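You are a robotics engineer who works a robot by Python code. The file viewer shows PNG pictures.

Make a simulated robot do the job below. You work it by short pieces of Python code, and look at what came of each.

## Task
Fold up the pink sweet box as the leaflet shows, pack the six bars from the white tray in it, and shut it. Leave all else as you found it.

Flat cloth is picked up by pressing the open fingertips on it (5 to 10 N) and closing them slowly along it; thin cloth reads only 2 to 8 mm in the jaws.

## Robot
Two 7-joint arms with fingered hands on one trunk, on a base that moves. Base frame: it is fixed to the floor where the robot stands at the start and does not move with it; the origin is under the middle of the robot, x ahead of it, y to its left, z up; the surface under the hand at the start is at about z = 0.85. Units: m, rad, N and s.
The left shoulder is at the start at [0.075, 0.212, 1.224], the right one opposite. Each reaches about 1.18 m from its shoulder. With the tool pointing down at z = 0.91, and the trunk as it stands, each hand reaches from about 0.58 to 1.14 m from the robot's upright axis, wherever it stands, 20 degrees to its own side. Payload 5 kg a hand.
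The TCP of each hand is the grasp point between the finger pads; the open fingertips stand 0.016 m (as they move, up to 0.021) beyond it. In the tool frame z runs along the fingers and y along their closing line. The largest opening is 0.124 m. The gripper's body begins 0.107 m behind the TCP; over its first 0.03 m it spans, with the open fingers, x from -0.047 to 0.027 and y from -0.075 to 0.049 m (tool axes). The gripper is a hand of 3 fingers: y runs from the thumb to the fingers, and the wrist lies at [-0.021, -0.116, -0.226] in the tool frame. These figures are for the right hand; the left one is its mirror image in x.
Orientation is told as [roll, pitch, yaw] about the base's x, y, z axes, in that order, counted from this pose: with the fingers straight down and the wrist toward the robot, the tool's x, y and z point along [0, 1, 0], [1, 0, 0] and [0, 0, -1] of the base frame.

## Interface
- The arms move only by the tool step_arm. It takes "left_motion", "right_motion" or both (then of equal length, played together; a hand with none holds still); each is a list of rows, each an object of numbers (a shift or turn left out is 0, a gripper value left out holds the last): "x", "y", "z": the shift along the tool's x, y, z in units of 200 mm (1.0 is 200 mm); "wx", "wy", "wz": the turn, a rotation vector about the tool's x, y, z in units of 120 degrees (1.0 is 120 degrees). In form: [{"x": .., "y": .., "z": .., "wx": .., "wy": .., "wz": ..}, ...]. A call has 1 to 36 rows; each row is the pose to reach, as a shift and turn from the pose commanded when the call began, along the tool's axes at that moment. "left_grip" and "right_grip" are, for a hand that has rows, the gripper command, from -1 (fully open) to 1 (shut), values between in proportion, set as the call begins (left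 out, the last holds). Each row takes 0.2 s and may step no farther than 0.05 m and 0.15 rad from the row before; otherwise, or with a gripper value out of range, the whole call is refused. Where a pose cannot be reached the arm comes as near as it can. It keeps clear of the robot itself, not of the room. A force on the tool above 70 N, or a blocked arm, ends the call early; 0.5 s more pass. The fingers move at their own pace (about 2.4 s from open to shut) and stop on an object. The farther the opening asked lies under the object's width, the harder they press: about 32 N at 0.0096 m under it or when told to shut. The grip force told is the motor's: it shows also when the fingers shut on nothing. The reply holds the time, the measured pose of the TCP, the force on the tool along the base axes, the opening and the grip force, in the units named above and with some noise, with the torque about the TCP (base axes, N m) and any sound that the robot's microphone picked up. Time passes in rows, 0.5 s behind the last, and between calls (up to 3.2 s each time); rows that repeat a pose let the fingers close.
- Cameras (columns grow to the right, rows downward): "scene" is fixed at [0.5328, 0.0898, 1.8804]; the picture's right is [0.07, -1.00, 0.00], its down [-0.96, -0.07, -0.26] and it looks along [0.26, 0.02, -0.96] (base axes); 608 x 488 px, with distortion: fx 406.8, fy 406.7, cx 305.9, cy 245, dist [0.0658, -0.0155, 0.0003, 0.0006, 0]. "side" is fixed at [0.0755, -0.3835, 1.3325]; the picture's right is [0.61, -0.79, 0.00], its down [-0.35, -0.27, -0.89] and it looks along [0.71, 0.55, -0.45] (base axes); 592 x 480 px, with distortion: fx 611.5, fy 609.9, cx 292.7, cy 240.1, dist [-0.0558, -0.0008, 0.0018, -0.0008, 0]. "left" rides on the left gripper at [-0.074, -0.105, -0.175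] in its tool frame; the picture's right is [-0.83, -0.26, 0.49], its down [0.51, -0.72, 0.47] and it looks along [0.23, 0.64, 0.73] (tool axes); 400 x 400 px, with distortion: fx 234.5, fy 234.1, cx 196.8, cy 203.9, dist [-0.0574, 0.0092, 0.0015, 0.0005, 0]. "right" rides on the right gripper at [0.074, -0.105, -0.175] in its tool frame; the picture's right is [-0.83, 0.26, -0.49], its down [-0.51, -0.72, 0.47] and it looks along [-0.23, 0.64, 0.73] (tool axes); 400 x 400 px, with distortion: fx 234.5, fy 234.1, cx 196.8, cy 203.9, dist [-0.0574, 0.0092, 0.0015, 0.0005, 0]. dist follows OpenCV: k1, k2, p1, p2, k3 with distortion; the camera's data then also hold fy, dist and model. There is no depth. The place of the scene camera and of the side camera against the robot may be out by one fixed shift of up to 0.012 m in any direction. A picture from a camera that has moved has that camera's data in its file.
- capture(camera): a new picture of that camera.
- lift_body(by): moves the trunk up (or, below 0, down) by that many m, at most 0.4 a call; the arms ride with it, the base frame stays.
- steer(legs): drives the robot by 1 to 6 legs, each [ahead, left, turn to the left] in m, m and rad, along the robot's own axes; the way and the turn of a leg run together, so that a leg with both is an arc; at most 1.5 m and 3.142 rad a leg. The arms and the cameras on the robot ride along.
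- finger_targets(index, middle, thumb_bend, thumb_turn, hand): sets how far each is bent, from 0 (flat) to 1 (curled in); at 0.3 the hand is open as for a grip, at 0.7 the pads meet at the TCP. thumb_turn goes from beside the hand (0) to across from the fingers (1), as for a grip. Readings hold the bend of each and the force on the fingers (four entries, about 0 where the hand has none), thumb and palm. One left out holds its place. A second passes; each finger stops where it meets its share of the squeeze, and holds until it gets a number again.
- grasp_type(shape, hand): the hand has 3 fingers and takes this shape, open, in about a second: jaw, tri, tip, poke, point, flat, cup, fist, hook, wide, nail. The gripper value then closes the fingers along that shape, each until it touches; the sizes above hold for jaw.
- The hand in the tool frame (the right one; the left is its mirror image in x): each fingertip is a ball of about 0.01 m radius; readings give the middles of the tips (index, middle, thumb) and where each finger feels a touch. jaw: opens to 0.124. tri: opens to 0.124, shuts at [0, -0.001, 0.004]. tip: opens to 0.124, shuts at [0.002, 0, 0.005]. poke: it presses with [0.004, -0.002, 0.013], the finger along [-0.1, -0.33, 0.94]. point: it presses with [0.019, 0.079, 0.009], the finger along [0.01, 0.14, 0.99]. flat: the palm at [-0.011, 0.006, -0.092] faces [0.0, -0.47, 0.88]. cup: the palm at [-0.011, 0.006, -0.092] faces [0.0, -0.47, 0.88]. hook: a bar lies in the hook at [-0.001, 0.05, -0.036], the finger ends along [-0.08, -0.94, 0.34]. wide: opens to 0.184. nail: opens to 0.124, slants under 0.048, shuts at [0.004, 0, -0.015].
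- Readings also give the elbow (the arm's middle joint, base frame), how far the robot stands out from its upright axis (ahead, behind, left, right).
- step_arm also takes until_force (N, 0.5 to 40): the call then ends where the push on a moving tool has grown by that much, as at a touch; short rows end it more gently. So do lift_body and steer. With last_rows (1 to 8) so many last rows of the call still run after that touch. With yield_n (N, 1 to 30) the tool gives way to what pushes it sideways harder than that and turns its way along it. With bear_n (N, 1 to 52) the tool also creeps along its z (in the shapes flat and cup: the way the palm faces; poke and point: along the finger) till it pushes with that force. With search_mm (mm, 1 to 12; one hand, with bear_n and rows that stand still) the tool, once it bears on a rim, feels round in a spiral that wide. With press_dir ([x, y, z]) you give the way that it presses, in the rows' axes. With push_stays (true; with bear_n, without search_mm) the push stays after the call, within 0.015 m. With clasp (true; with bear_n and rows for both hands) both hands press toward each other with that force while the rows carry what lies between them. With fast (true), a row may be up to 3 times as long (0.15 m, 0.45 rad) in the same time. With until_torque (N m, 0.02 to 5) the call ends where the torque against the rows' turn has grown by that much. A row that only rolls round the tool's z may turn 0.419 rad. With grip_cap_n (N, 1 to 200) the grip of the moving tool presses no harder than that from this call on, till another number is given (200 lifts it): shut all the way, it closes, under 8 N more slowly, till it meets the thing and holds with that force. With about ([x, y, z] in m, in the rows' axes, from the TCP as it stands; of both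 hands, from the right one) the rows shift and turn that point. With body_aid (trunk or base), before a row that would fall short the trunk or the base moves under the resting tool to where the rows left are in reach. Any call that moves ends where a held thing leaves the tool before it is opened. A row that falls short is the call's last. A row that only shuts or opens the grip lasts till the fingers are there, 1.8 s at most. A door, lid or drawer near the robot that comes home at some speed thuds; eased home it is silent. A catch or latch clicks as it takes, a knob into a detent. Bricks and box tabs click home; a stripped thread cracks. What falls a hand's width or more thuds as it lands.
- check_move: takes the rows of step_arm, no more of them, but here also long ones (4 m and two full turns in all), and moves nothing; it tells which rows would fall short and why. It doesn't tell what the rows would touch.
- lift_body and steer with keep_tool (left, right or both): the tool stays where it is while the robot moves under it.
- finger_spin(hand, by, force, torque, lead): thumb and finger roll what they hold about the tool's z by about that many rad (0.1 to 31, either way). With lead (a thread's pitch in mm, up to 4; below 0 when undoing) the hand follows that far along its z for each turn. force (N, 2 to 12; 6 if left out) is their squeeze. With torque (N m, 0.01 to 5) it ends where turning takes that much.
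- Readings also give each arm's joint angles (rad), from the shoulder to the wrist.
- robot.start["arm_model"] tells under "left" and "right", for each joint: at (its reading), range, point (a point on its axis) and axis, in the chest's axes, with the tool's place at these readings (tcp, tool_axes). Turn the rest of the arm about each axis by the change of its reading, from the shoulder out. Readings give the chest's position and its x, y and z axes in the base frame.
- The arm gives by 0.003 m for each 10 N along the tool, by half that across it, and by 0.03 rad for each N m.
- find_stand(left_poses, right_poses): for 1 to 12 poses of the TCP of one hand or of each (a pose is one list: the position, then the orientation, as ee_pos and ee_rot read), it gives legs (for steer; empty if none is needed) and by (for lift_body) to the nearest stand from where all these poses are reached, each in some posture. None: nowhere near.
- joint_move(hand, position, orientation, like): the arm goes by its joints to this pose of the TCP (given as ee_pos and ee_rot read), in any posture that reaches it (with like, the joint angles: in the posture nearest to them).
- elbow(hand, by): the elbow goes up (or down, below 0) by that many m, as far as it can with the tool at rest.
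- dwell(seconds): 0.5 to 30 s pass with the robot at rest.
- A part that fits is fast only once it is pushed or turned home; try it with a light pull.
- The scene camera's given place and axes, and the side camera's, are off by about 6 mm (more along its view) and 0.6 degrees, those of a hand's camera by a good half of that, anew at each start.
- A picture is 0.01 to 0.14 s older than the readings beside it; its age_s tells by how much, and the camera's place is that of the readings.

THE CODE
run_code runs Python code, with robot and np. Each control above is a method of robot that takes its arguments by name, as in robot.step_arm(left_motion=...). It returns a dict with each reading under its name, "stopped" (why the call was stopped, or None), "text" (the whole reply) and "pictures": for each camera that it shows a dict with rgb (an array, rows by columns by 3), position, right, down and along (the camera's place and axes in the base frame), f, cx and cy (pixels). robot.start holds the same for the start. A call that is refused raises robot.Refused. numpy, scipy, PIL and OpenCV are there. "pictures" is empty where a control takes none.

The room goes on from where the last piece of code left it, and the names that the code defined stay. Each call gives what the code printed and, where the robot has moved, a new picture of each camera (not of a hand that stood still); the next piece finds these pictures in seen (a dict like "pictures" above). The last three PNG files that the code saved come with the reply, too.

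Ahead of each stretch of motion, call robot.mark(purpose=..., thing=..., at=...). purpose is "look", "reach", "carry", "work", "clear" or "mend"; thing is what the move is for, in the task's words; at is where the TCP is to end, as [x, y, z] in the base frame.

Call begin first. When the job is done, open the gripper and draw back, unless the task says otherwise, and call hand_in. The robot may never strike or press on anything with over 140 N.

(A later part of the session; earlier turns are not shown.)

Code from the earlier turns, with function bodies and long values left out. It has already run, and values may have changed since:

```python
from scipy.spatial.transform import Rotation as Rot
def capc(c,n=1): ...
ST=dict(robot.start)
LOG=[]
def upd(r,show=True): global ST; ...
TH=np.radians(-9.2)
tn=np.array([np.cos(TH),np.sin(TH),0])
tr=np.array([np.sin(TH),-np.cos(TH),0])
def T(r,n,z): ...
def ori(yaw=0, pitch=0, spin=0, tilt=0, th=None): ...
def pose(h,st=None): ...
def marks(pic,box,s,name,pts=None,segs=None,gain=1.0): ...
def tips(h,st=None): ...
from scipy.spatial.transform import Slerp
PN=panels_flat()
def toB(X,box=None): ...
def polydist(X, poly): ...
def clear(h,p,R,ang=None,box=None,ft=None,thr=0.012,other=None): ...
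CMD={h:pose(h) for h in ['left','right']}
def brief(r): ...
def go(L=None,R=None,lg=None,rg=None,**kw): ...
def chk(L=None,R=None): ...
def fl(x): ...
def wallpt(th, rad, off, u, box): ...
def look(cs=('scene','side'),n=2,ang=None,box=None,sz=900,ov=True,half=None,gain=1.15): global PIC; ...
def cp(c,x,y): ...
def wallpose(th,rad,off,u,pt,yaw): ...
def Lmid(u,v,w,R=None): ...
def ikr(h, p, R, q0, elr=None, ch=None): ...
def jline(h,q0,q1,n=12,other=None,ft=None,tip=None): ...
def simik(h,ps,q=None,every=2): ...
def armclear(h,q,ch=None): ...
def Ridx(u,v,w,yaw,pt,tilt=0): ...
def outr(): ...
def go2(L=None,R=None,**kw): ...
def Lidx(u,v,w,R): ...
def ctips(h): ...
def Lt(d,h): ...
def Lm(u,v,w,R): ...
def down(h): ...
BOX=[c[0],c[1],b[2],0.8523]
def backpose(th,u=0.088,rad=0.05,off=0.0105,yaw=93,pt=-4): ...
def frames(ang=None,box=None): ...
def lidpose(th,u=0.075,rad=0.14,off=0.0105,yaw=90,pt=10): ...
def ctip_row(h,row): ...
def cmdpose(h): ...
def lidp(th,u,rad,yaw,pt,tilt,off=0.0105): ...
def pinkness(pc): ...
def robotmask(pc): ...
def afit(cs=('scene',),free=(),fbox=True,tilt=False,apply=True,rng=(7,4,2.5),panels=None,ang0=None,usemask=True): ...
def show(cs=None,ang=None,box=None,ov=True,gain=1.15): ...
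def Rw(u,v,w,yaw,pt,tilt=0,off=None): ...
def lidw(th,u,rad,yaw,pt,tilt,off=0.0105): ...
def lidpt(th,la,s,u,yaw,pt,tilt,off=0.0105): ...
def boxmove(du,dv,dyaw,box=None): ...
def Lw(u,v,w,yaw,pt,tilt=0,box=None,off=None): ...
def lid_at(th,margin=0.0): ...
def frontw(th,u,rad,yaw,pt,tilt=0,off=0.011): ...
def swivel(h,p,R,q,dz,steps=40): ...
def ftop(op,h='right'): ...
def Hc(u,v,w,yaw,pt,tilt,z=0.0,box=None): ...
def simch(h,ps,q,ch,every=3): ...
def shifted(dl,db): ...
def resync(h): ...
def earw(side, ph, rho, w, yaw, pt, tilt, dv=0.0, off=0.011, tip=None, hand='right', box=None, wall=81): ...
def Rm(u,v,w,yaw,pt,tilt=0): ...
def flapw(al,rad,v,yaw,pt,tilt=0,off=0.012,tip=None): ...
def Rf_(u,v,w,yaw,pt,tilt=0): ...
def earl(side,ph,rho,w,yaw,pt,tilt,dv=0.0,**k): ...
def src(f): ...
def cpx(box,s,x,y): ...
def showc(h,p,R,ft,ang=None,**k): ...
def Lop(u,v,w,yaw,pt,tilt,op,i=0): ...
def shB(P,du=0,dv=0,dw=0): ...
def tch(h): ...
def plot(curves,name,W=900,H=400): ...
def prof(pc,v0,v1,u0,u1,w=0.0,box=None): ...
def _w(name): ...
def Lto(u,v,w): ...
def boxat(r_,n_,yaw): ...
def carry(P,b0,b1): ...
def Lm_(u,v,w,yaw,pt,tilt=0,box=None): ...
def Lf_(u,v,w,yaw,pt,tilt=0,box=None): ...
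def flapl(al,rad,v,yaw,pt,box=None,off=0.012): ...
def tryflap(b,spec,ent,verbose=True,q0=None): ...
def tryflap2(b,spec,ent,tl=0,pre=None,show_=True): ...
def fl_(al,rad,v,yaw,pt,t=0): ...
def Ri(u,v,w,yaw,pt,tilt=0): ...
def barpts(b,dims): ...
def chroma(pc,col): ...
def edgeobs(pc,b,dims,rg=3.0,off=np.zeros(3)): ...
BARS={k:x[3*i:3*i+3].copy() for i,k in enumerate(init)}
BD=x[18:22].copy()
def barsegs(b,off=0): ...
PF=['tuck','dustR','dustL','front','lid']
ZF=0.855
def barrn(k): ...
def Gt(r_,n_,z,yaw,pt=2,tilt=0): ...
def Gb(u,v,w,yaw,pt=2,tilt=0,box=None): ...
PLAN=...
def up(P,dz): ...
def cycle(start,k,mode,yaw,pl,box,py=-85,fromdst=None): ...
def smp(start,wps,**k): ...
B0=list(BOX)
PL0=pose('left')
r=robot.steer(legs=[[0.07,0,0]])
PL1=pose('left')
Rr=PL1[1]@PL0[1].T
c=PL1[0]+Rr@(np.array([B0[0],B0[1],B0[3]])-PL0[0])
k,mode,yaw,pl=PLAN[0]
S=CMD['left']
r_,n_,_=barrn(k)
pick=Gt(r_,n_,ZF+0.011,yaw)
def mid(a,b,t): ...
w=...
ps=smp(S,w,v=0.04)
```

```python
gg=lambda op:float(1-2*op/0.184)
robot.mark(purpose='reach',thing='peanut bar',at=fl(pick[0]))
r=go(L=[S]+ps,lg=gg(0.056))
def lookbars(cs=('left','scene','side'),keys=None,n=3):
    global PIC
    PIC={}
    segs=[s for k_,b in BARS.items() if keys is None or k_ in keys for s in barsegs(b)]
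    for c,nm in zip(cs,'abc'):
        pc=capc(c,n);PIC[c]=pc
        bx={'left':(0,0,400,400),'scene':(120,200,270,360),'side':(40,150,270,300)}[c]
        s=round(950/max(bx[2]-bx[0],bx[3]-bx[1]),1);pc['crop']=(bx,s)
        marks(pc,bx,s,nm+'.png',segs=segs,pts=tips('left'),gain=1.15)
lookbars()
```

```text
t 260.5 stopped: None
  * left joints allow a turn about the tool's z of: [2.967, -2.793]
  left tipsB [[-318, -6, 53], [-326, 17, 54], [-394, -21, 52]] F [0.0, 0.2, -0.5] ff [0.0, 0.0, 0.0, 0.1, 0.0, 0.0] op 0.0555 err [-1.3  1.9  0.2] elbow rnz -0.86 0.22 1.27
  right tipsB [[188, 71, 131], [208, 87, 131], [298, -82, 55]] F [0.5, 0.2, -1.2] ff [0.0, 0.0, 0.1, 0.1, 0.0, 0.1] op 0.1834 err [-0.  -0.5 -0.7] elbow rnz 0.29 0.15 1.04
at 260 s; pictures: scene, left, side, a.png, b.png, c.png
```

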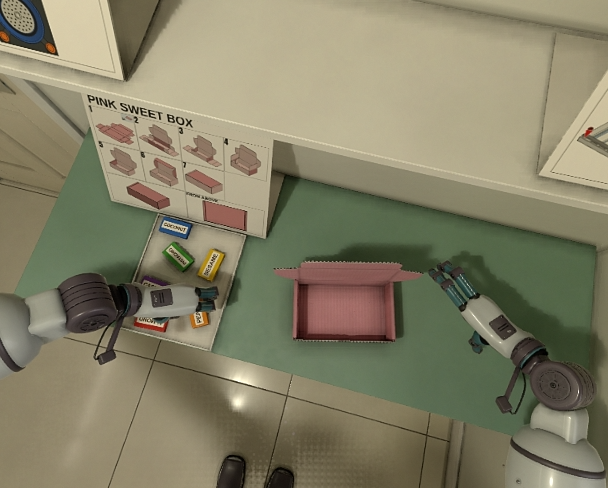

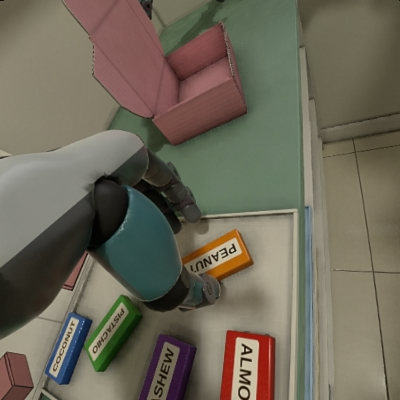

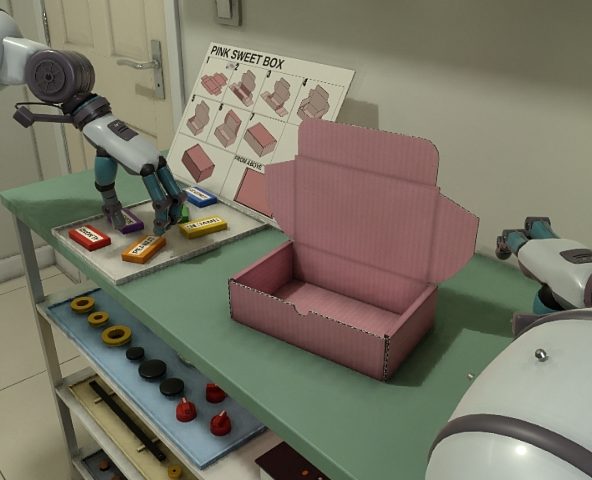

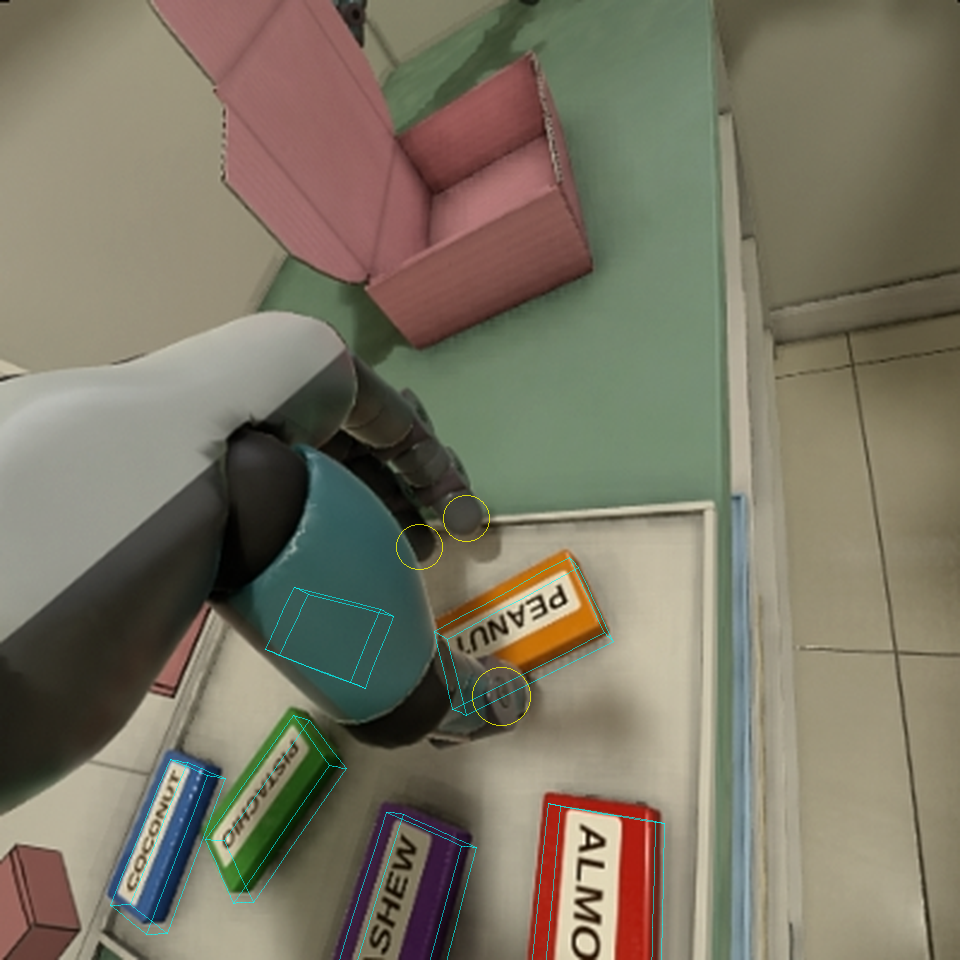

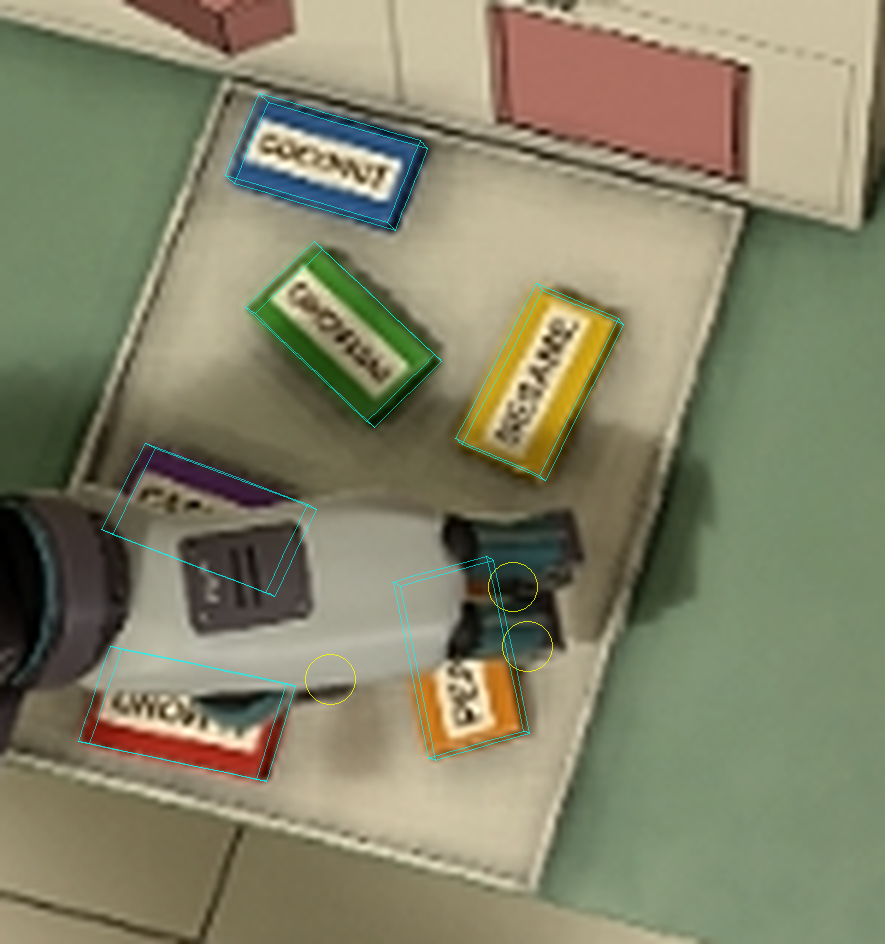

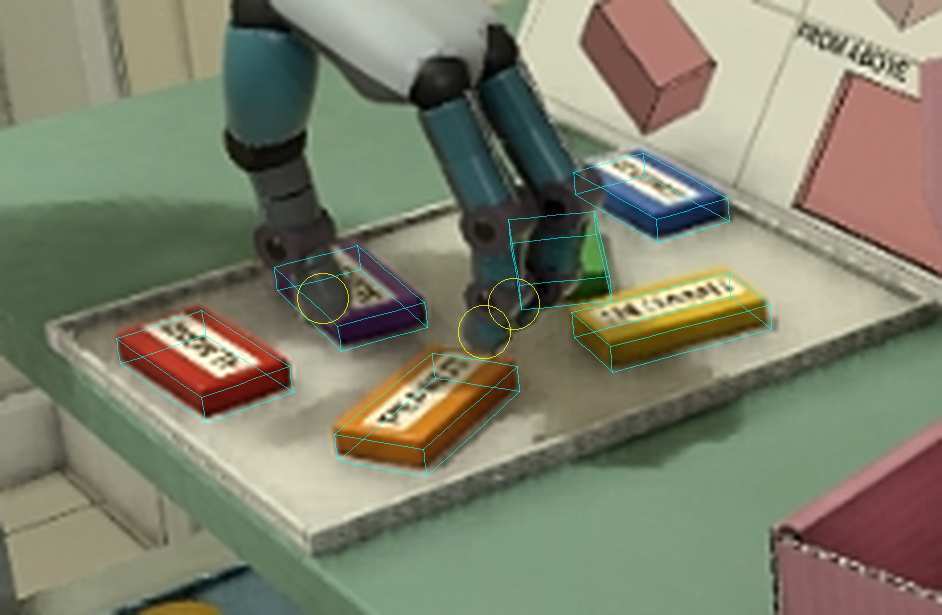

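```python
print(ST['left_fingertips'],ST['left_opening'],tips('left')[:,2],pose('left')[0],CMD['left'][0])
rows_=[]
for s in LOG:
    if 'left_fingertips' in s and max(s['left_finger forces'])<0.4:
        f=np.array(s['left_fingertips']);rows_.append((s['clock'],s['left_opening'],*f[:,1],*f[:,2]))
last=None
for x in rows_:
    if last is None or abs(x[1]-last)>0.003: print(np.round(x,4))
    last=x[1]
```

```text
[[-0.0085, 0.0384, 0.005], [0.0163, 0.0379, 0.0043], [0.0003, -0.0389, 0.0033]] 0.0555 [0.9054 0.9061 0.9047] [0.6222 0.3533 0.9092] [0.6235 0.3514 0.909 ]
[ 2.6     0.1236  0.0712  0.0709 -0.0715  0.0041  0.0051  0.0016]
[13.4     0.1817  0.1003  0.1006 -0.103  -0.0171 -0.0172 -0.019 ]
[45.4     0.2021  0.1137  0.1251 -0.1027 -0.0235 -0.0171 -0.0192]
[80.1     0.1839  0.1011  0.102  -0.103  -0.0186 -0.0175 -0.0202]
[260.5      0.0555   0.0384   0.0379  -0.0389   0.005    0.0043   0.0033]
at 260 s; pictures: none, as the robot has not moved
```

```python
GC=np.array([0.002,0,0.004])
r_,n_,_=barrn('peanut');r_+=0.001
low=Gt(r_,n_,0.8520+0.010,yaw,pt=1)
S=CMD['left']
ps=smp(S,[up(low,0.008)+(0.02,),low+(0.003,)],ease=False)
ps=ps+[up(low,0.0018)]
r=go(L=ps,until_force=3,last_rows=1)
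print(r['text'][:300]);print(tips('left')[:,2],tch('left'))
```

```text
t 263.3 stopped: None
  * left joints allow a turn about the tool's z of: [2.967, -2.793]
  * a touch in row 4; it went on from row 6
  left tipsB [[-316, -6, 17], [-323, 18, 18], [-392, -19, 17]] F [-0.1, -0.1, -0.3] ff [0.0, 0.0, 0.1, 0.0, 0.1, 0.0] op 0.0561 err [-0.1  0.9  5.6] elbow rnz -0.86 0.23 1.26
  right tipsB [[188, 71, 131], [208, 87, 131], [298, -82, 55]] F [-0.4, 0.3, 0.1] ff [0.1, 0.1, 0.0, 0.1, 0.0, 0.0] op 0.1834 err [-0.  -0.6 -0.8] elbow rnz 0.29 0.15 1.04
clock: 263.3
left_ee_pos: [0.6233, 0.3511, 0.8734]
left_ee_rot: [0.002, -0.024, -1.221]
left_force: [-0.1, -0.1, -0.3]
left_wrist_torque: [0.0, 0.02, 0.02]
left_opening: 0.0561
left_gripper_force: 0.1
left_shape: wide
left_bend: [0.52, 0.52, 0.52, 1.0]
left_finger forces: [0.0, 0.0, 0.1, 0.0, 0.1, 0
[0.8693 0.87   0.8692] [[-348.2, -15.9, 16.2], [-355.9, 7.4, 18.2], [-360.7, -10.6, 18.6]]
at 263 s; pictures: scene, left, side
```

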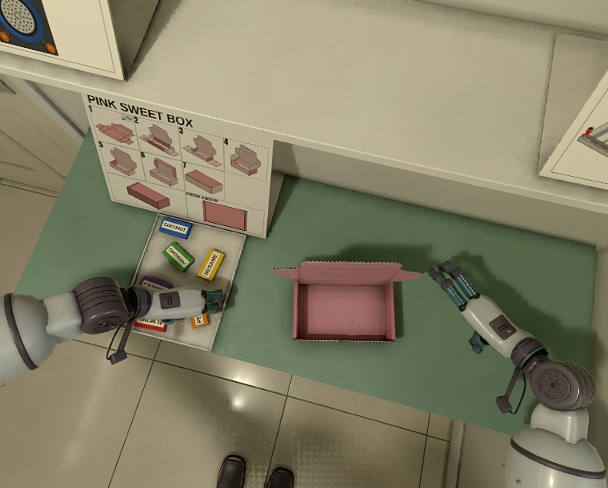

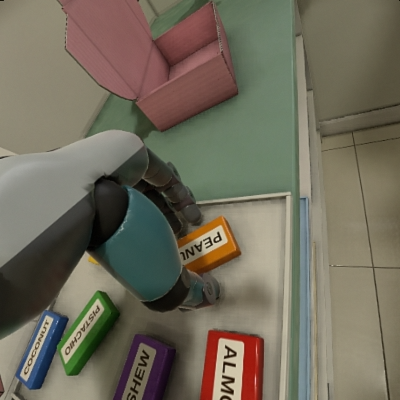

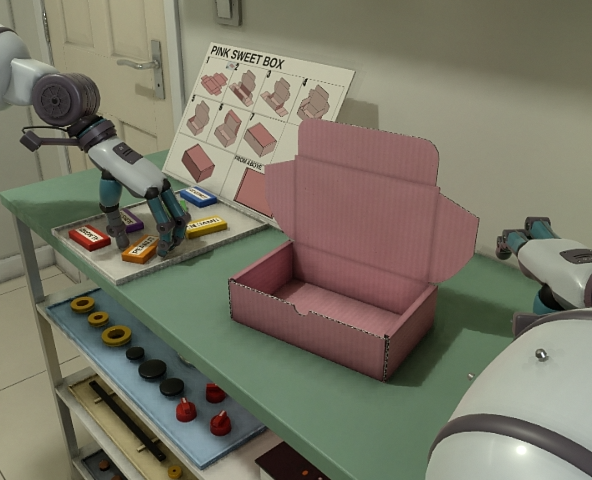

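```python
resync('left');ST['left_touch']=[None]*3
pc=capc('side',6)
marks(pc,(95,205,195,280),10,'a.png',gain=1.3)
marks(pc,(95,205,195,280),10,'b.png',gain=1.3,pts=tips('left'),segs=barsegs(BARS['peanut'],np.array([0,0,0.003])))
pl_=capc('left',4)
marks(pl_,(150,190,270,320),7,'c.png',gain=1.3,pts=tips('left'),segs=barsegs(BARS['peanut'],np.array([0,0,0.003])))
print(CMD['left'][0],pose('left')[0],ST['left_fingertips'])
```

```text
[0.6231 0.3502 0.8737] [0.6233 0.3511 0.8734] [[-0.0085, 0.0384, 0.005], [0.0163, 0.0379, 0.0043], [0.0003, -0.0389, 0.0033]]
at 263 s; pictures: scene, side, a.png, b.png, c.png
```

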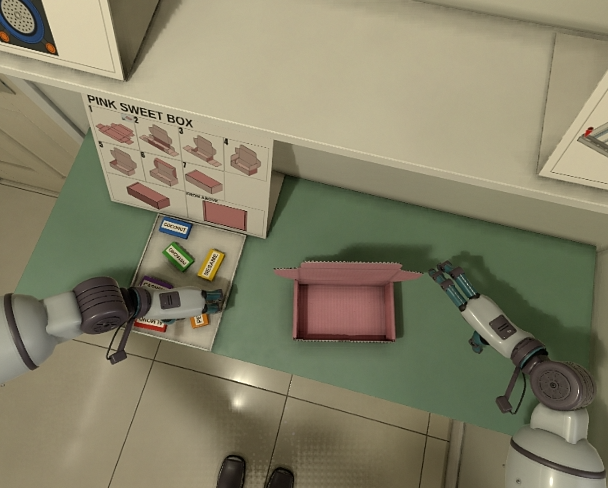

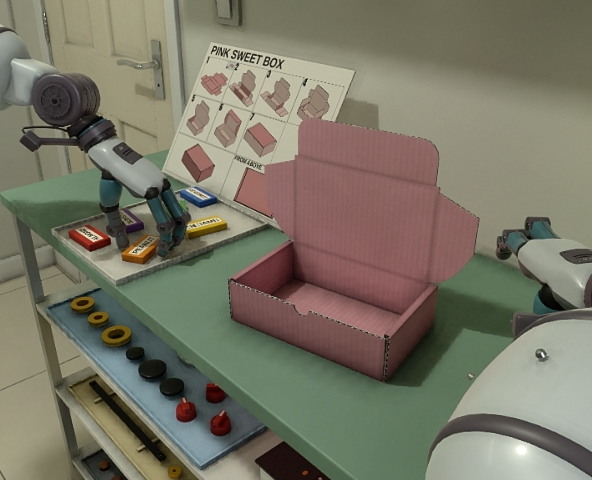

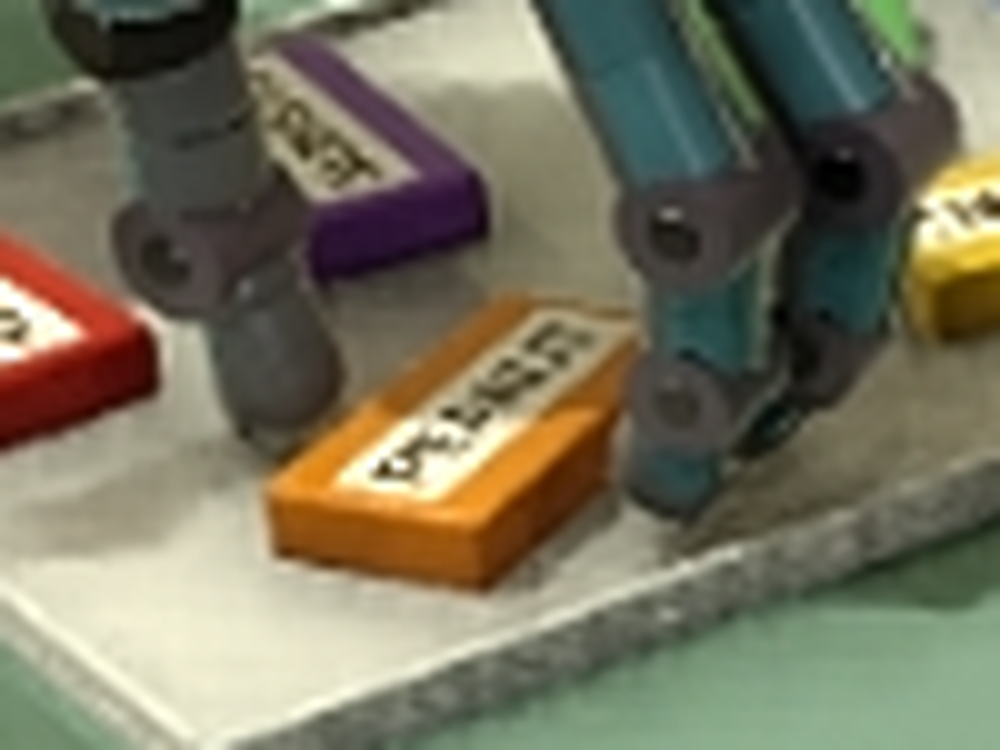

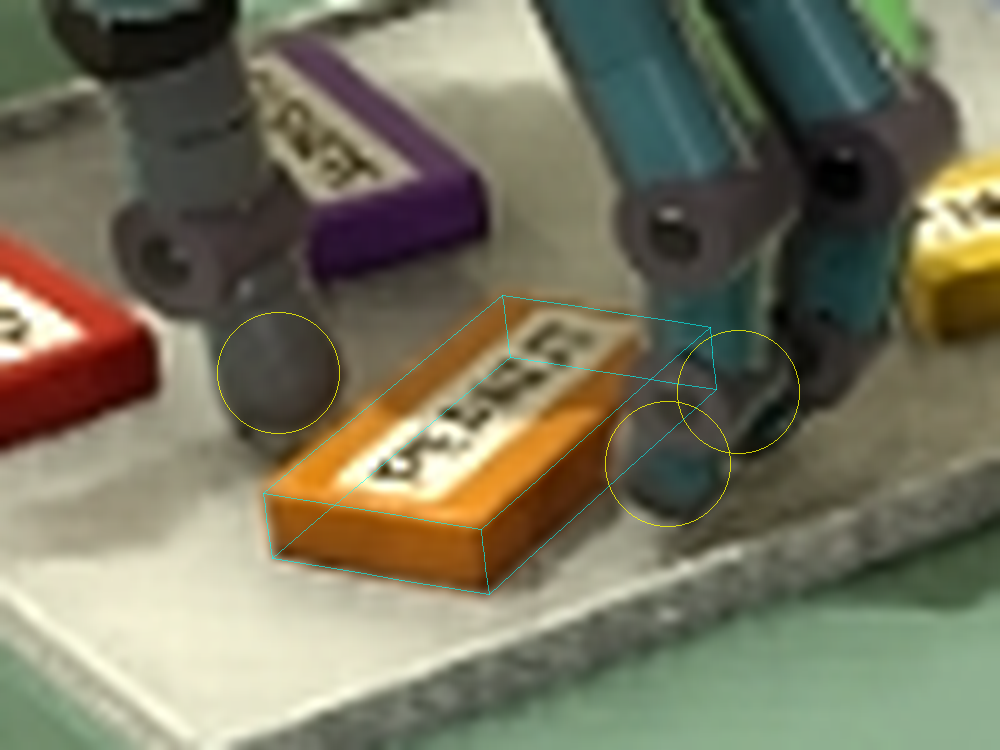

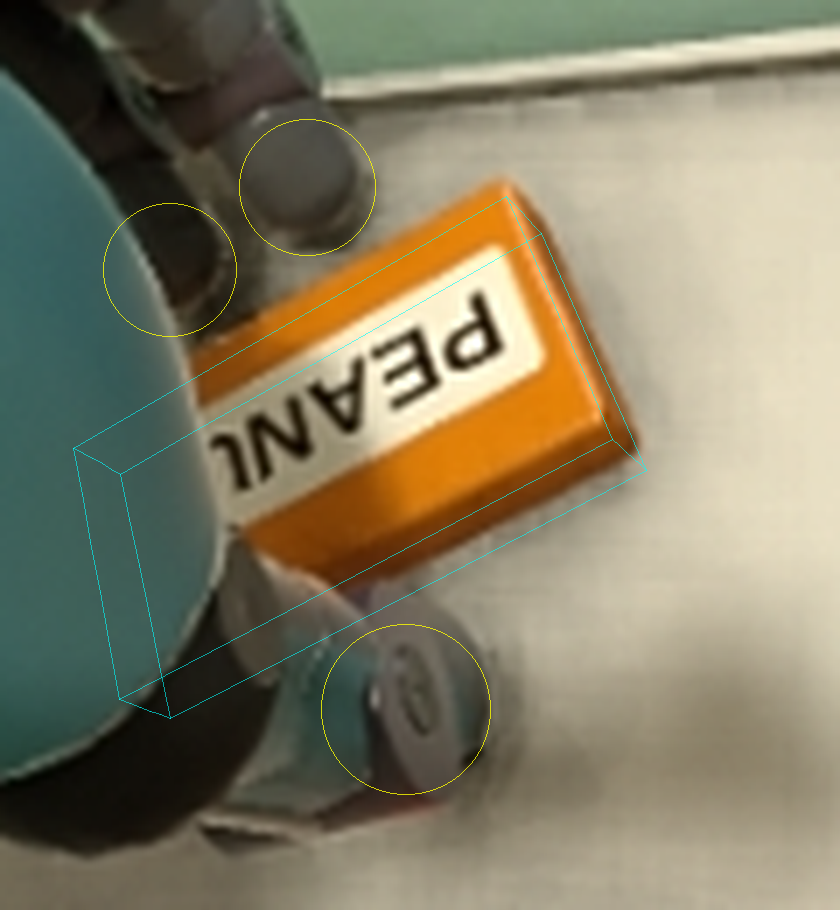

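```python
S=CMD['left'];gc=S[0]+S[1]@GC
fw=ori(yaw,0)[:,1]
gc2=gc+fw*0.003+[0,0,-0.002]
G1=Gt(gc2@tr,gc2@tn,gc2[2],yaw,pt=-2);print(gc2@tr,gc2@tn,gc2[2])
r=go(L=[G1,G1,G1],lg=1,grip_cap_n=10)
print(ST['left_fingertips'],ST['left_gripper_force'],tips('left')[:,2])
p,R=pose('left');print([None if t is None else np.round(p+R@np.array(t),4)[2] for t in ST['left_touch']])
```

```text
-0.4436001546937371 0.5623873351971546 0.8676627636194494
t 264.4 stopped: None
  * left_mean force: [0.05, 0.09, 1.15]
  * left_touch: [[-0.0129, 0.0272, 0.0144], [0.0161, 0.0191, 0.0056], [0.0003, -0.0211, 0.0042]]
  * right_mean force: [0.22, -0.08, 0.31]
  * left joints allow a turn about the tool's z of: [2.967, -2.793]
  left tipsB [[-321, -9, 13], [-328, 15, 13], [-380, -18, 14]] F [-0.6, -0.9, 0.7] ff [1.7, 0.8, 0.0, 0.1, 1.4, 0.1] op 0.0394 err [-0.2 -0.8 -0.8] elbow rnz -0.85 0.25 1.26
  right tipsB [[188, 71, 131], [208, 87, 131], [298, -82, 55]] F [-0.1, -0.1, 0.3] ff [0.0, 0.1, 0.0, 0.0, 0.0, 0.0] op 0.1834 err [-0.1 -0.5 -0.8] elbow rnz 0.29 0.15 1.04
[[-0.0089, 0.028, 0.0052], [0.0159, 0.0281, 0.0052], [-0.0011, -0.0308, 0.0051]] 0.0 [0.8648 0.8648 0.8668]
[np.float64(0.8556), np.float64(0.8647), np.float64(0.8674)]
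at 264 s; pictures: scene, left, side
```

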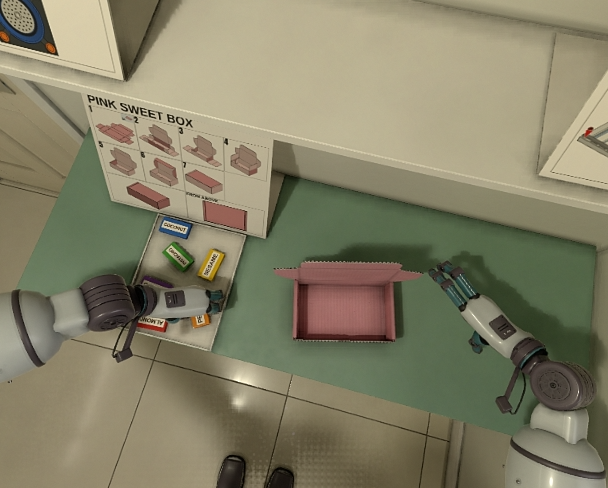

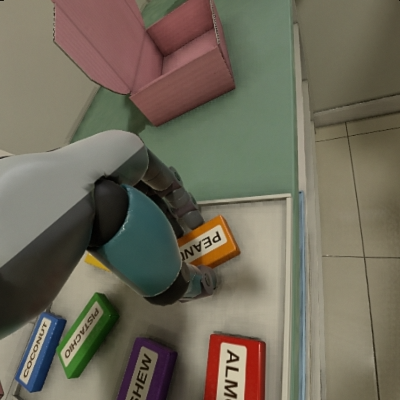

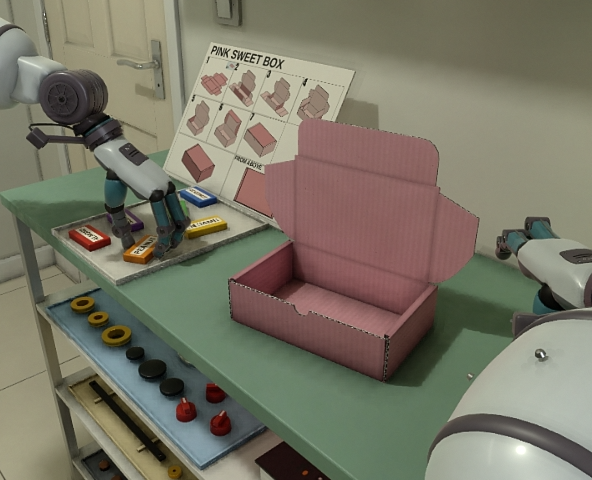

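```python
r=robot.capture(camera='left');print({k:v for k,v in r.items() if k.startswith('left_') and k not in('left_joint angles',)})
upd(r,False)
ZF=0.8556
def barin(gp):  # bar corner points in the tool frame, for a grasp pose gp of bar b
    return lambda b:(barpts(b,(BD[0],BD[1],BD[2],ZF))-gp[0])@gp[1]
def barclear(X):
    Fr=frames();o={}
    E=np.concatenate([np.linspace(X[i],X[(i+1)%4],6) for i in range(4)]+[np.linspace(X[4+i],X[4+(i+1)%4],6) for i in range(4)])
    for k_ in PN:
        if k_ in('base','floor','bottom'): continue
        d=polydist((E-Fr[k_][1])@Fr[k_][0],PN[k_][2]).min()
        if d<0.012: o['bar-'+k_]=round(float(d*1000),1)
    return o
print(list(PN))
S=CMD['left'];bb=BARS['peanut'].copy();bb[:2]+=(fw*0.003)[:2]
XB=barin(S)(bb);print(np.round(XB*1000))
def carrypath(S,pl,py=-85,pt=-2,h=0.0125):
    dst=Gb(pl[0],pl[1],0.012*pl[2]+h,py,pt)
    w=[up(S,0.003)+(0.005,),up(S,0.03)+(0.025,),(Gb(-0.19,-0.04,0.098,py,pt)[0],mid(S,dst,0.8)),Gb(pl[0]-0.02,pl[1]-0.004,0.094,py,pt),Gb(pl[0],pl[1],0.055,py,pt)+(0.03,),dst+(0.022,)]
    return smp(S,w,v=0.044,w=0.135),dst
ps,dst=carrypath(S,PLAN[0][3]);print(len(ps))
for i,(p,R) in enumerate(ps):
    print(i,np.round(toB(p+R@GC)*1000),clear('left',p,R,ft=ST['left_fingertips']),barclear(p+XB@R.T))
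simik('left',ps,every=4);chk(L=ps)
```

```text
{}
['base', 'front', 'back', 'lid', 'tuck', 'dustR', 'earBR', 'earFR', 'sideR', 'spineR', 'innerR', 'dustL', 'earBL', 'earFL', 'sideL', 'spineL', 'innerL']
[[-35.  19.  15.]
 [ 40.  19.  15.]
 [ 40. -20.  17.]
 [-35. -20.  17.]
 [-35.  19.   4.]
 [ 40.  19.   4.]
 [ 40. -21.   5.]
 [-35. -21.   5.]]
16
0 [-352.   -6.   17.] {'index-table': 7.1, 'middle-table': 7.1, 'thumb-table': 9.2, 'index-tray': -10.0, 'middle-tray': -10.0, 'thumb-tray': -10.0} {}
1 [-352.   -6.   33.] {'index-tray': 1.5, 'middle-tray': 1.5, 'thumb-tray': 3.7} {}
2 [-349.   -7.   52.] {} {}
3 [-326.  -13.   68.] {} {}
4 [-288.  -23.   82.] {} {}
5 [-244.  -32.   92.] {} {}
6 [-202.  -39.   98.] {} {}
7 [-164.  -39.   98.] {} {}
8 [-122.  -33.   97.] {} {}
9 [-84. -24.  96.] {} {}
10 [-59. -18.  94.] {} {}
11 [-44. -15.  75.] {} {}
12 [-39. -14.  50.] {} {}
13 [-39. -14.  31.] {} {}
14 [-39. -14.  18.] {'index-table': 8.3, 'middle-table': 8.3, 'thumb-table': 10.5, 'index-base': 6.0, 'middle-base': 6.0, 'thumb-base': 8.2} {}
15 [-39. -14.  13.] {'index-table': 2.6, 'middle-table': 2.6, 'thumb-table': 4.8, 'index-base': 0.3, 'middle-base': 0.3, 'thumb-base': 2.5} {}
0 [ 1.46  1.03 -1.71  1.88  1.41 -0.63 -0.24] 0.0 el -0.85 0.25 1.26 {}
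4 [ 1.54  0.96 -1.68  1.95  1.43 -0.73 -0.18] 0.0 el -0.83 0.28 1.28 {}
8 [ 1.57  0.64 -1.66  1.82  1.37 -0.79 -0.05] 0.0 el -0.71 0.38 1.27 {}
12 [ 1.52  0.45 -1.67  1.6   1.38 -0.76 -0.1 ] 0.0 el -0.63 0.42 1.24 {}
15 [ 1.48  0.43 -1.69  1.56  1.36 -0.72 -0.13] 0.0 el -0.63 0.41 1.22 {'tuck': 0.023}
every row is in reach
left fingertips at the last pose, as now bent (base frame): [[0.63, 0.006, 0.863], [0.655, 0.01, 0.863], [0.629, 0.065, 0.866]]
at 264 s; pictures: scene, side
```

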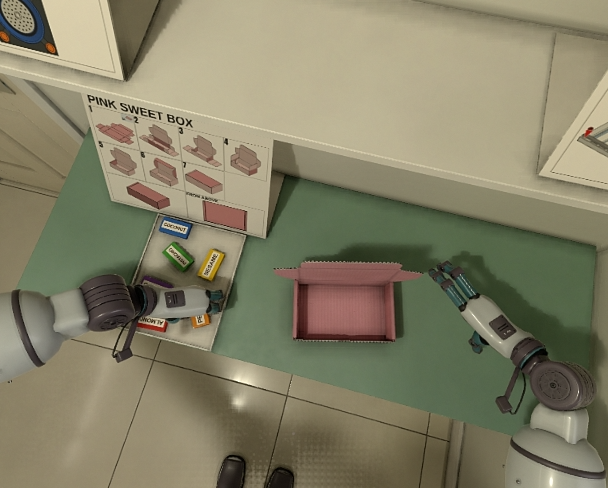

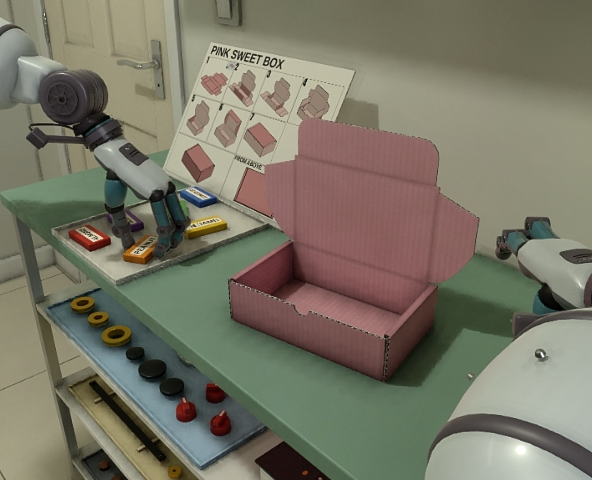

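```python
ps,dst=carrypath(S,PLAN[0][3],h=0.0133)
robot.mark(purpose='carry',thing='peanut bar',at=fl(dst[0]))
r=go(L=ps)
print(ST['left_gripper_force'],tch('left'))
look(('scene','side','left'))
```

```text
t 268.1 stopped: None
  * left_touch: [[-0.0084, 0.02, 0.0057], [0.016, 0.0184, 0.0054], [0.0002, -0.0212, 0.0034]]
  * left joints allow a turn about the tool's z of: [2.793, -2.967]
  left tipsB [[-12, -22, 12], [-14, 2, 12], [-69, -18, 16]] F [0.9, 0.2, 1.8] ff [6.4, 3.6, 0.0, 0.1, 9.7, 0.0] op 0.0348 err [0.1 0.6 0.5] elbow rnz -0.63 0.41 1.22
  right tipsB [[188, 71, 131], [208, 87, 131], [298, -82, 55]] F [-0.2, -0.1, -0.2] ff [0.0, 0.1, 0.0, 0.0, 0.0, 0.0] op 0.1834 err [-0.2 -0.6 -0.6] elbow rnz 0.29 0.15 1.04
9.9 [[-18.8, -22.5, 11.4], [-22.5, 1.7, 11.8], [-60.5, -17.5, 15.1]]
scene crop (252, 238, 445, 364) scale 4.7
side crop (207, 95, 501, 405) scale 2.9
left crop (0, 0, 400, 400) scale 2.2
at 268 s; pictures: scene, left, side, a.png, b.png, c.png
```

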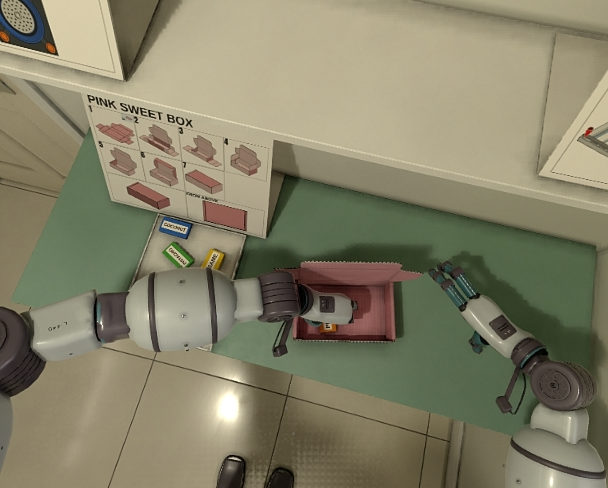

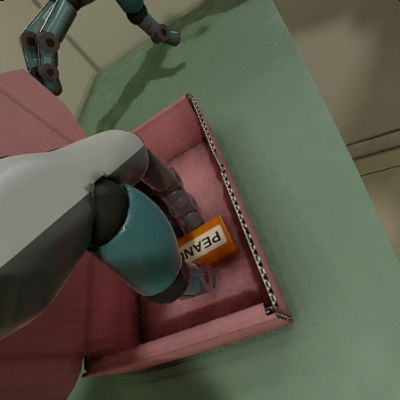

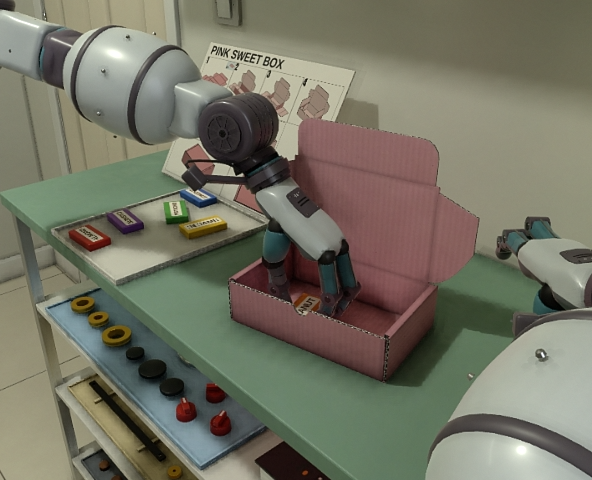

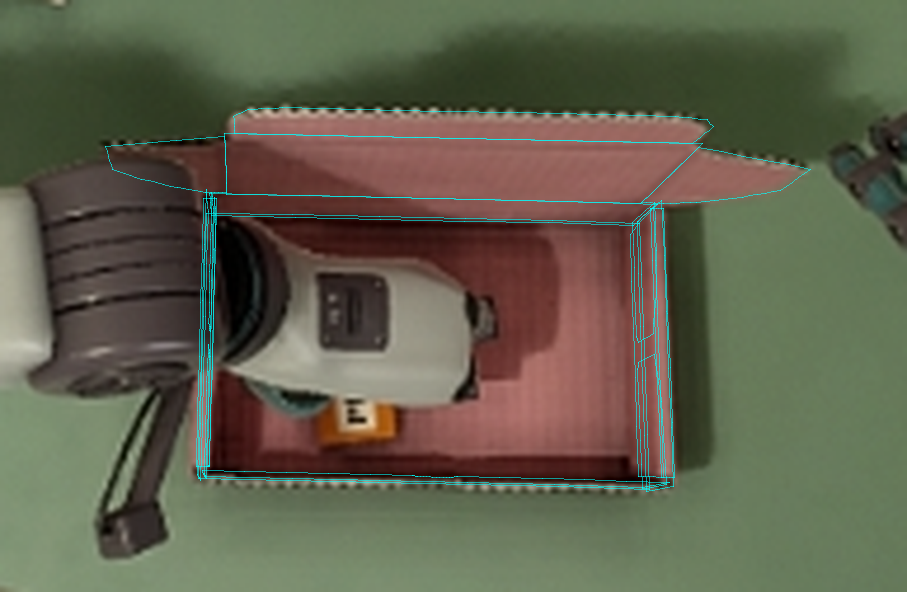

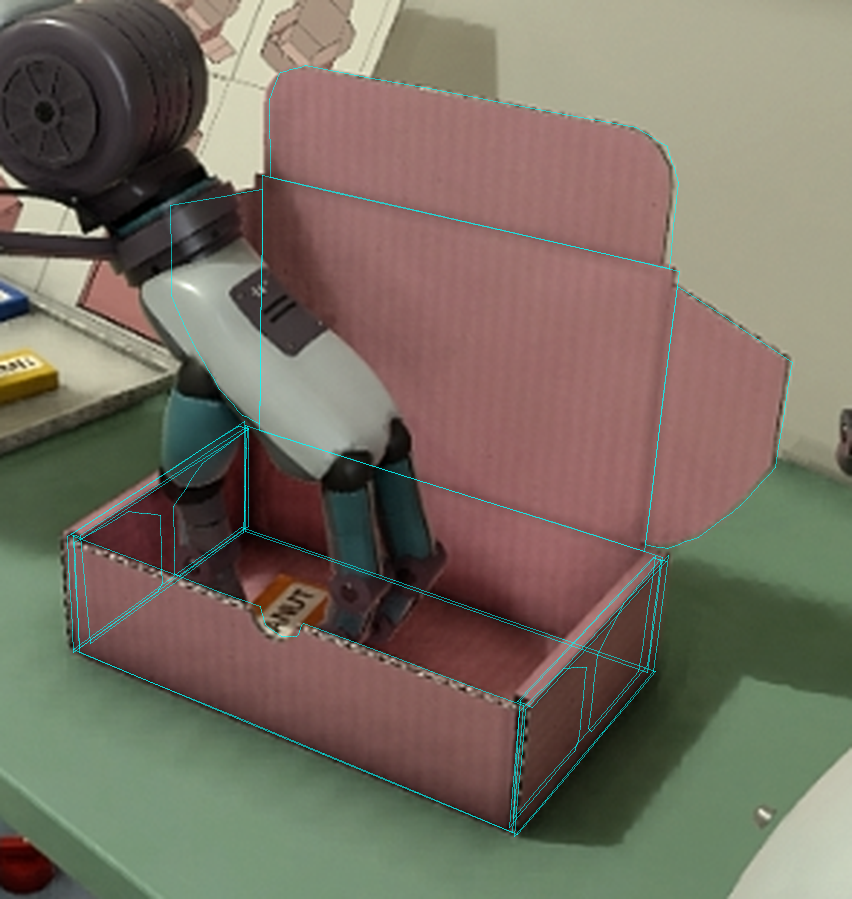

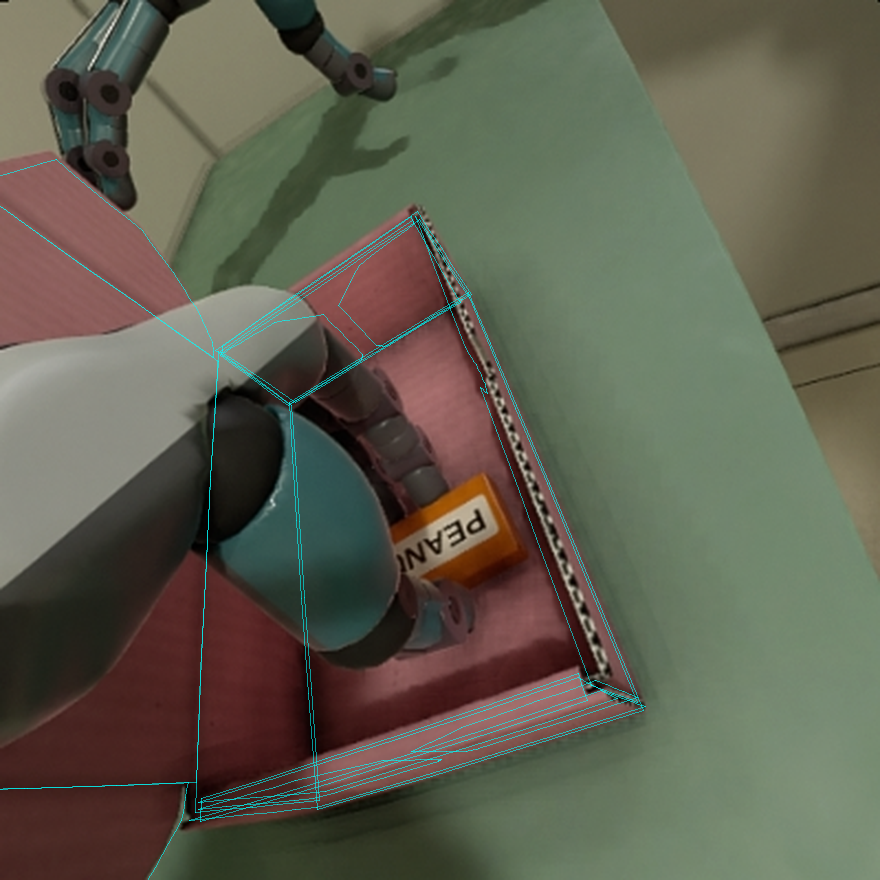

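```python
OFF=np.array([0.002,0.0005])
DONE=['peanut']
def ftw(op):
    y=op/2+0.0102;z=np.interp(op,[0,0.04,0.056,0.09,0.124,0.184],[0.004,0.0052,0.0046,0.002,-0.004,-0.019])
    return [[-0.0087,y,z],[0.016,y,z],[0,-y-0.001,z-0.001]]
def bdist(P,k_):
    r0,n0,y0=barrn(k_);d=np.array([P@tr-r0-OFF[0],P@tn-n0-OFF[1]]);a=np.radians(y0)
    ax=np.array([-np.sin(a),np.cos(a)]);ay=np.array([np.cos(a),np.sin(a)])
    e=np.abs([d@ax,d@ay])-[0.0375,0.01975]
    return np.linalg.norm(np.maximum(e,0))+min(e.max(),0)
def pickpose(k_,yaw,dx=0,dy=0,pt=-2,z=None):
    r0,n0,_=barrn(k_);Rr=ori(yaw,0);c=T(r0+OFF[0],n0+OFF[1],0)+Rr[:,0]*dx+Rr[:,1]*dy
    return Gt(c@tr,c@tn,ZF+0.0128 if z is None else z,yaw,pt)
def pickcheck(k_,G,op,done=None):
    X=G[0]+np.array(ftw(op))@G[1].T;o={}
    for nm,P,rad in zip(('ix','mi','th'),X,(0.010,0.010,0.0118)):
        for j in BARS:
            if j in (done or DONE): continue
            d=bdist(P,j)-rad
            if d<0.012: o[nm+'-'+j]=round(d*1000,1)
        d=min(P@tr+0.624-OFF[0],-0.391+OFF[0]-P@tr,P@tn-0.483,0.775-P@tn)-rad
        if d<0.012: o[nm+'-rim']=round(d*1000,1)
    return {a:float(b) for a,b in o.items()}
for dx in(0,0.004,0.008):
    print('sesame',dx,pickcheck('sesame',pickpose('sesame',-99.8,dx),0.052))
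print('cashew',pickcheck('cashew',pickpose('cashew',-6.9),0.054,['peanut','sesame']))
for dx in(0,-0.006): print('pist',dx,pickcheck('pistachio',pickpose('pistachio',-28.5,dx),0.052,['peanut','sesame','cashew']))
def outpath(S,pick,lift=0.02):
    g=toB(S[0]+S[1]@GC)
    p1=shB(S,-0.004,0,0.055-g[2]) if g[2]<0.045 else up(S,0.01)
    w=[up(S,0.006)+(0.006,),p1+(0.03,),shB(S,-0.022,min(-0.004,-0.018-g[1]),0.094-g[2]),(Gb(-0.18,-0.04,0.098,-85)[0],mid(S,pick,0.25)),up(pick,0.04),up(pick,lift)+(0.025,)]
    return w
S=CMD['left'];pick=pickpose('sesame',-99.8,0.005)
ps=smp(S,outpath(S,pick),v=0.044,w=0.135);print(len(ps))
for i,(p,R) in enumerate(ps):
    print(i,np.round(toB(p+R@GC)*1000),{a:b for a,b in clear('left',p,R,ft=ftw(0.052)).items() if 'table' not in a})
simik('left',ps,every=4);chk(L=ps)
```

```text
sesame 0 {'ix-sesame': 6.4, 'mi-sesame': 6.4, 'mi-rim': 11.7, 'th-pistachio': -1.7, 'th-sesame': 5.6}
sesame 0.004 {'ix-sesame': 6.4, 'mi-sesame': 6.4, 'mi-rim': 11.0, 'th-pistachio': 1.2, 'th-sesame': 5.6}
sesame 0.008 {'ix-sesame': 6.4, 'mi-sesame': 6.4, 'mi-rim': 10.3, 'th-pistachio': 4.6, 'th-sesame': 5.6}
cashew {'ix-cashew': 7.4, 'mi-cashew': 7.4, 'th-cashew': 6.6, 'th-almond': 9.4}
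pist 0 {'ix-pistachio': 6.4, 'mi-coconut': 2.6, 'mi-pistachio': 6.4, 'th-pistachio': 5.6}
pist -0.006 {'ix-pistachio': 6.4, 'mi-coconut': 6.6, 'mi-pistachio': 6.4, 'th-pistachio': 5.6}
16
0 [-39. -14.  14.] {'index-base': 2.5, 'middle-base': 2.5, 'thumb-base': 6.0, 'thumb-spineL': 11.4, 'thumb-innerL': 11.4}
1 [-39. -14.  23.] {'index-base': 10.5, 'middle-base': 10.5}
2 [-42. -14.  48.] {}
3 [-52. -16.  84.] {}
4 [-75. -21.  95.] {}
5 [-110.  -30.   97.] {}
6 [-150.  -38.   98.] {}
7 [-184.  -40.   98.] {}
8 [-215.  -25.   96.] {}
9 [-247.    4.   92.] {}
10 [-278.   40.   86.] {}
11 [-303.   76.   78.] {}
12 [-321.  104.   68.] {}
13 [-329.  117.   57.] {}
14 [-329.  117.   44.] {}
15 [-329.  117.   36.] {'index-tray': 4.4, 'middle-tray': 4.4, 'thumb-tray': 7.9}
0 [ 1.48  0.43 -1.68  1.56  1.35 -0.73 -0.13] 0.0 el -0.63 0.41 1.21 {'tuck': 0.023}
4 [ 1.57  0.54 -1.64  1.71  1.42 -0.81 -0.11] 0.0 el -0.67 0.41 1.26 {}
8 [ 1.55  0.8  -1.63  1.83  1.64 -0.84 -0.53] 0.0 el -0.78 0.34 1.27 {}
12 [ 1.5   0.78 -1.54  1.39  1.98 -1.11 -1.25] 0.0 el -0.77 0.34 1.25 {}
15 [ 1.46  0.73 -1.53  1.29  2.   -1.14 -1.38] 0.0001 el -0.75 0.35 1.23 {}
every row is in reach
left fingertips at the last pose, as now bent (base frame): [[0.731, 0.31, 0.886], [0.755, 0.302, 0.886], [0.758, 0.36, 0.889]]
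at 268 s; pictures: scene, side
```

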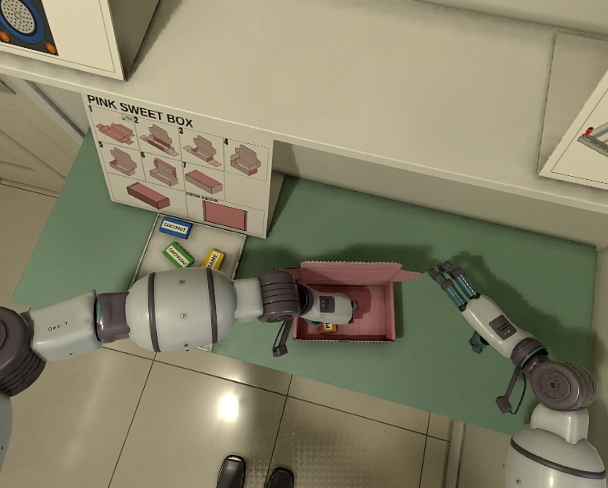

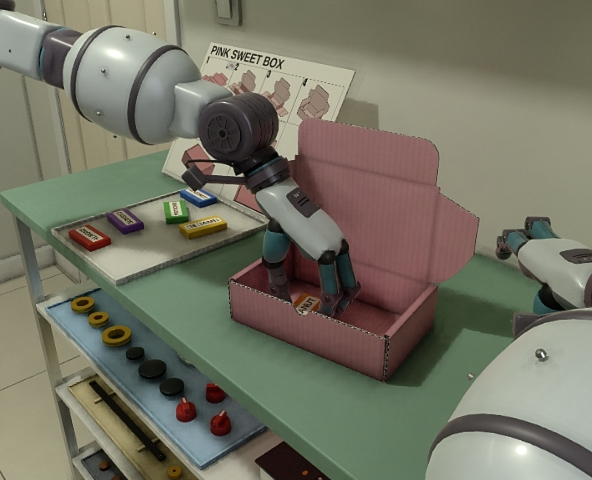

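```python
pick=pickpose('sesame',-99.8,0.006,0.001,z=ZF+0.0132)
w=outpath(S,pick,0.008)+[pick+(0.01,)]
ps=smp(S,w,v=0.044,w=0.135);print(len(ps))
robot.mark(purpose='reach',thing='sesame bar',at=fl(pick[0]))
r=go(L=[S]+ps,lg=gg(0.052))
lookbars(keys=[k_ for k_ in BARS if k_ not in DONE])
```

```text
18
t 273.3 stopped: None
  * left joints allow a turn about the tool's z of: [1.92, -3.84]
  left tipsB [[-298, 94, 13], [-289, 116, 13], [-363, 130, 16]] F [0.0, -0.2, -0.1] ff [0.0, 0.0, 0.0, 0.1, 0.0, 0.0] op 0.0535 err [-0.6  0.3 -1.1] elbow rnz -0.74 0.35 1.22
  right tipsB [[189, 71, 131], [208, 87, 131], [298, -82, 55]] F [0.5, 0.3, 0.9] ff [0.0, 0.1, 0.0, 0.1, 0.0, 0.1] op 0.1834 err [-0.1 -0.7 -0.9] elbow rnz 0.29 0.15 1.04
at 273 s; pictures: scene, left, side, a.png, b.png, c.png
```

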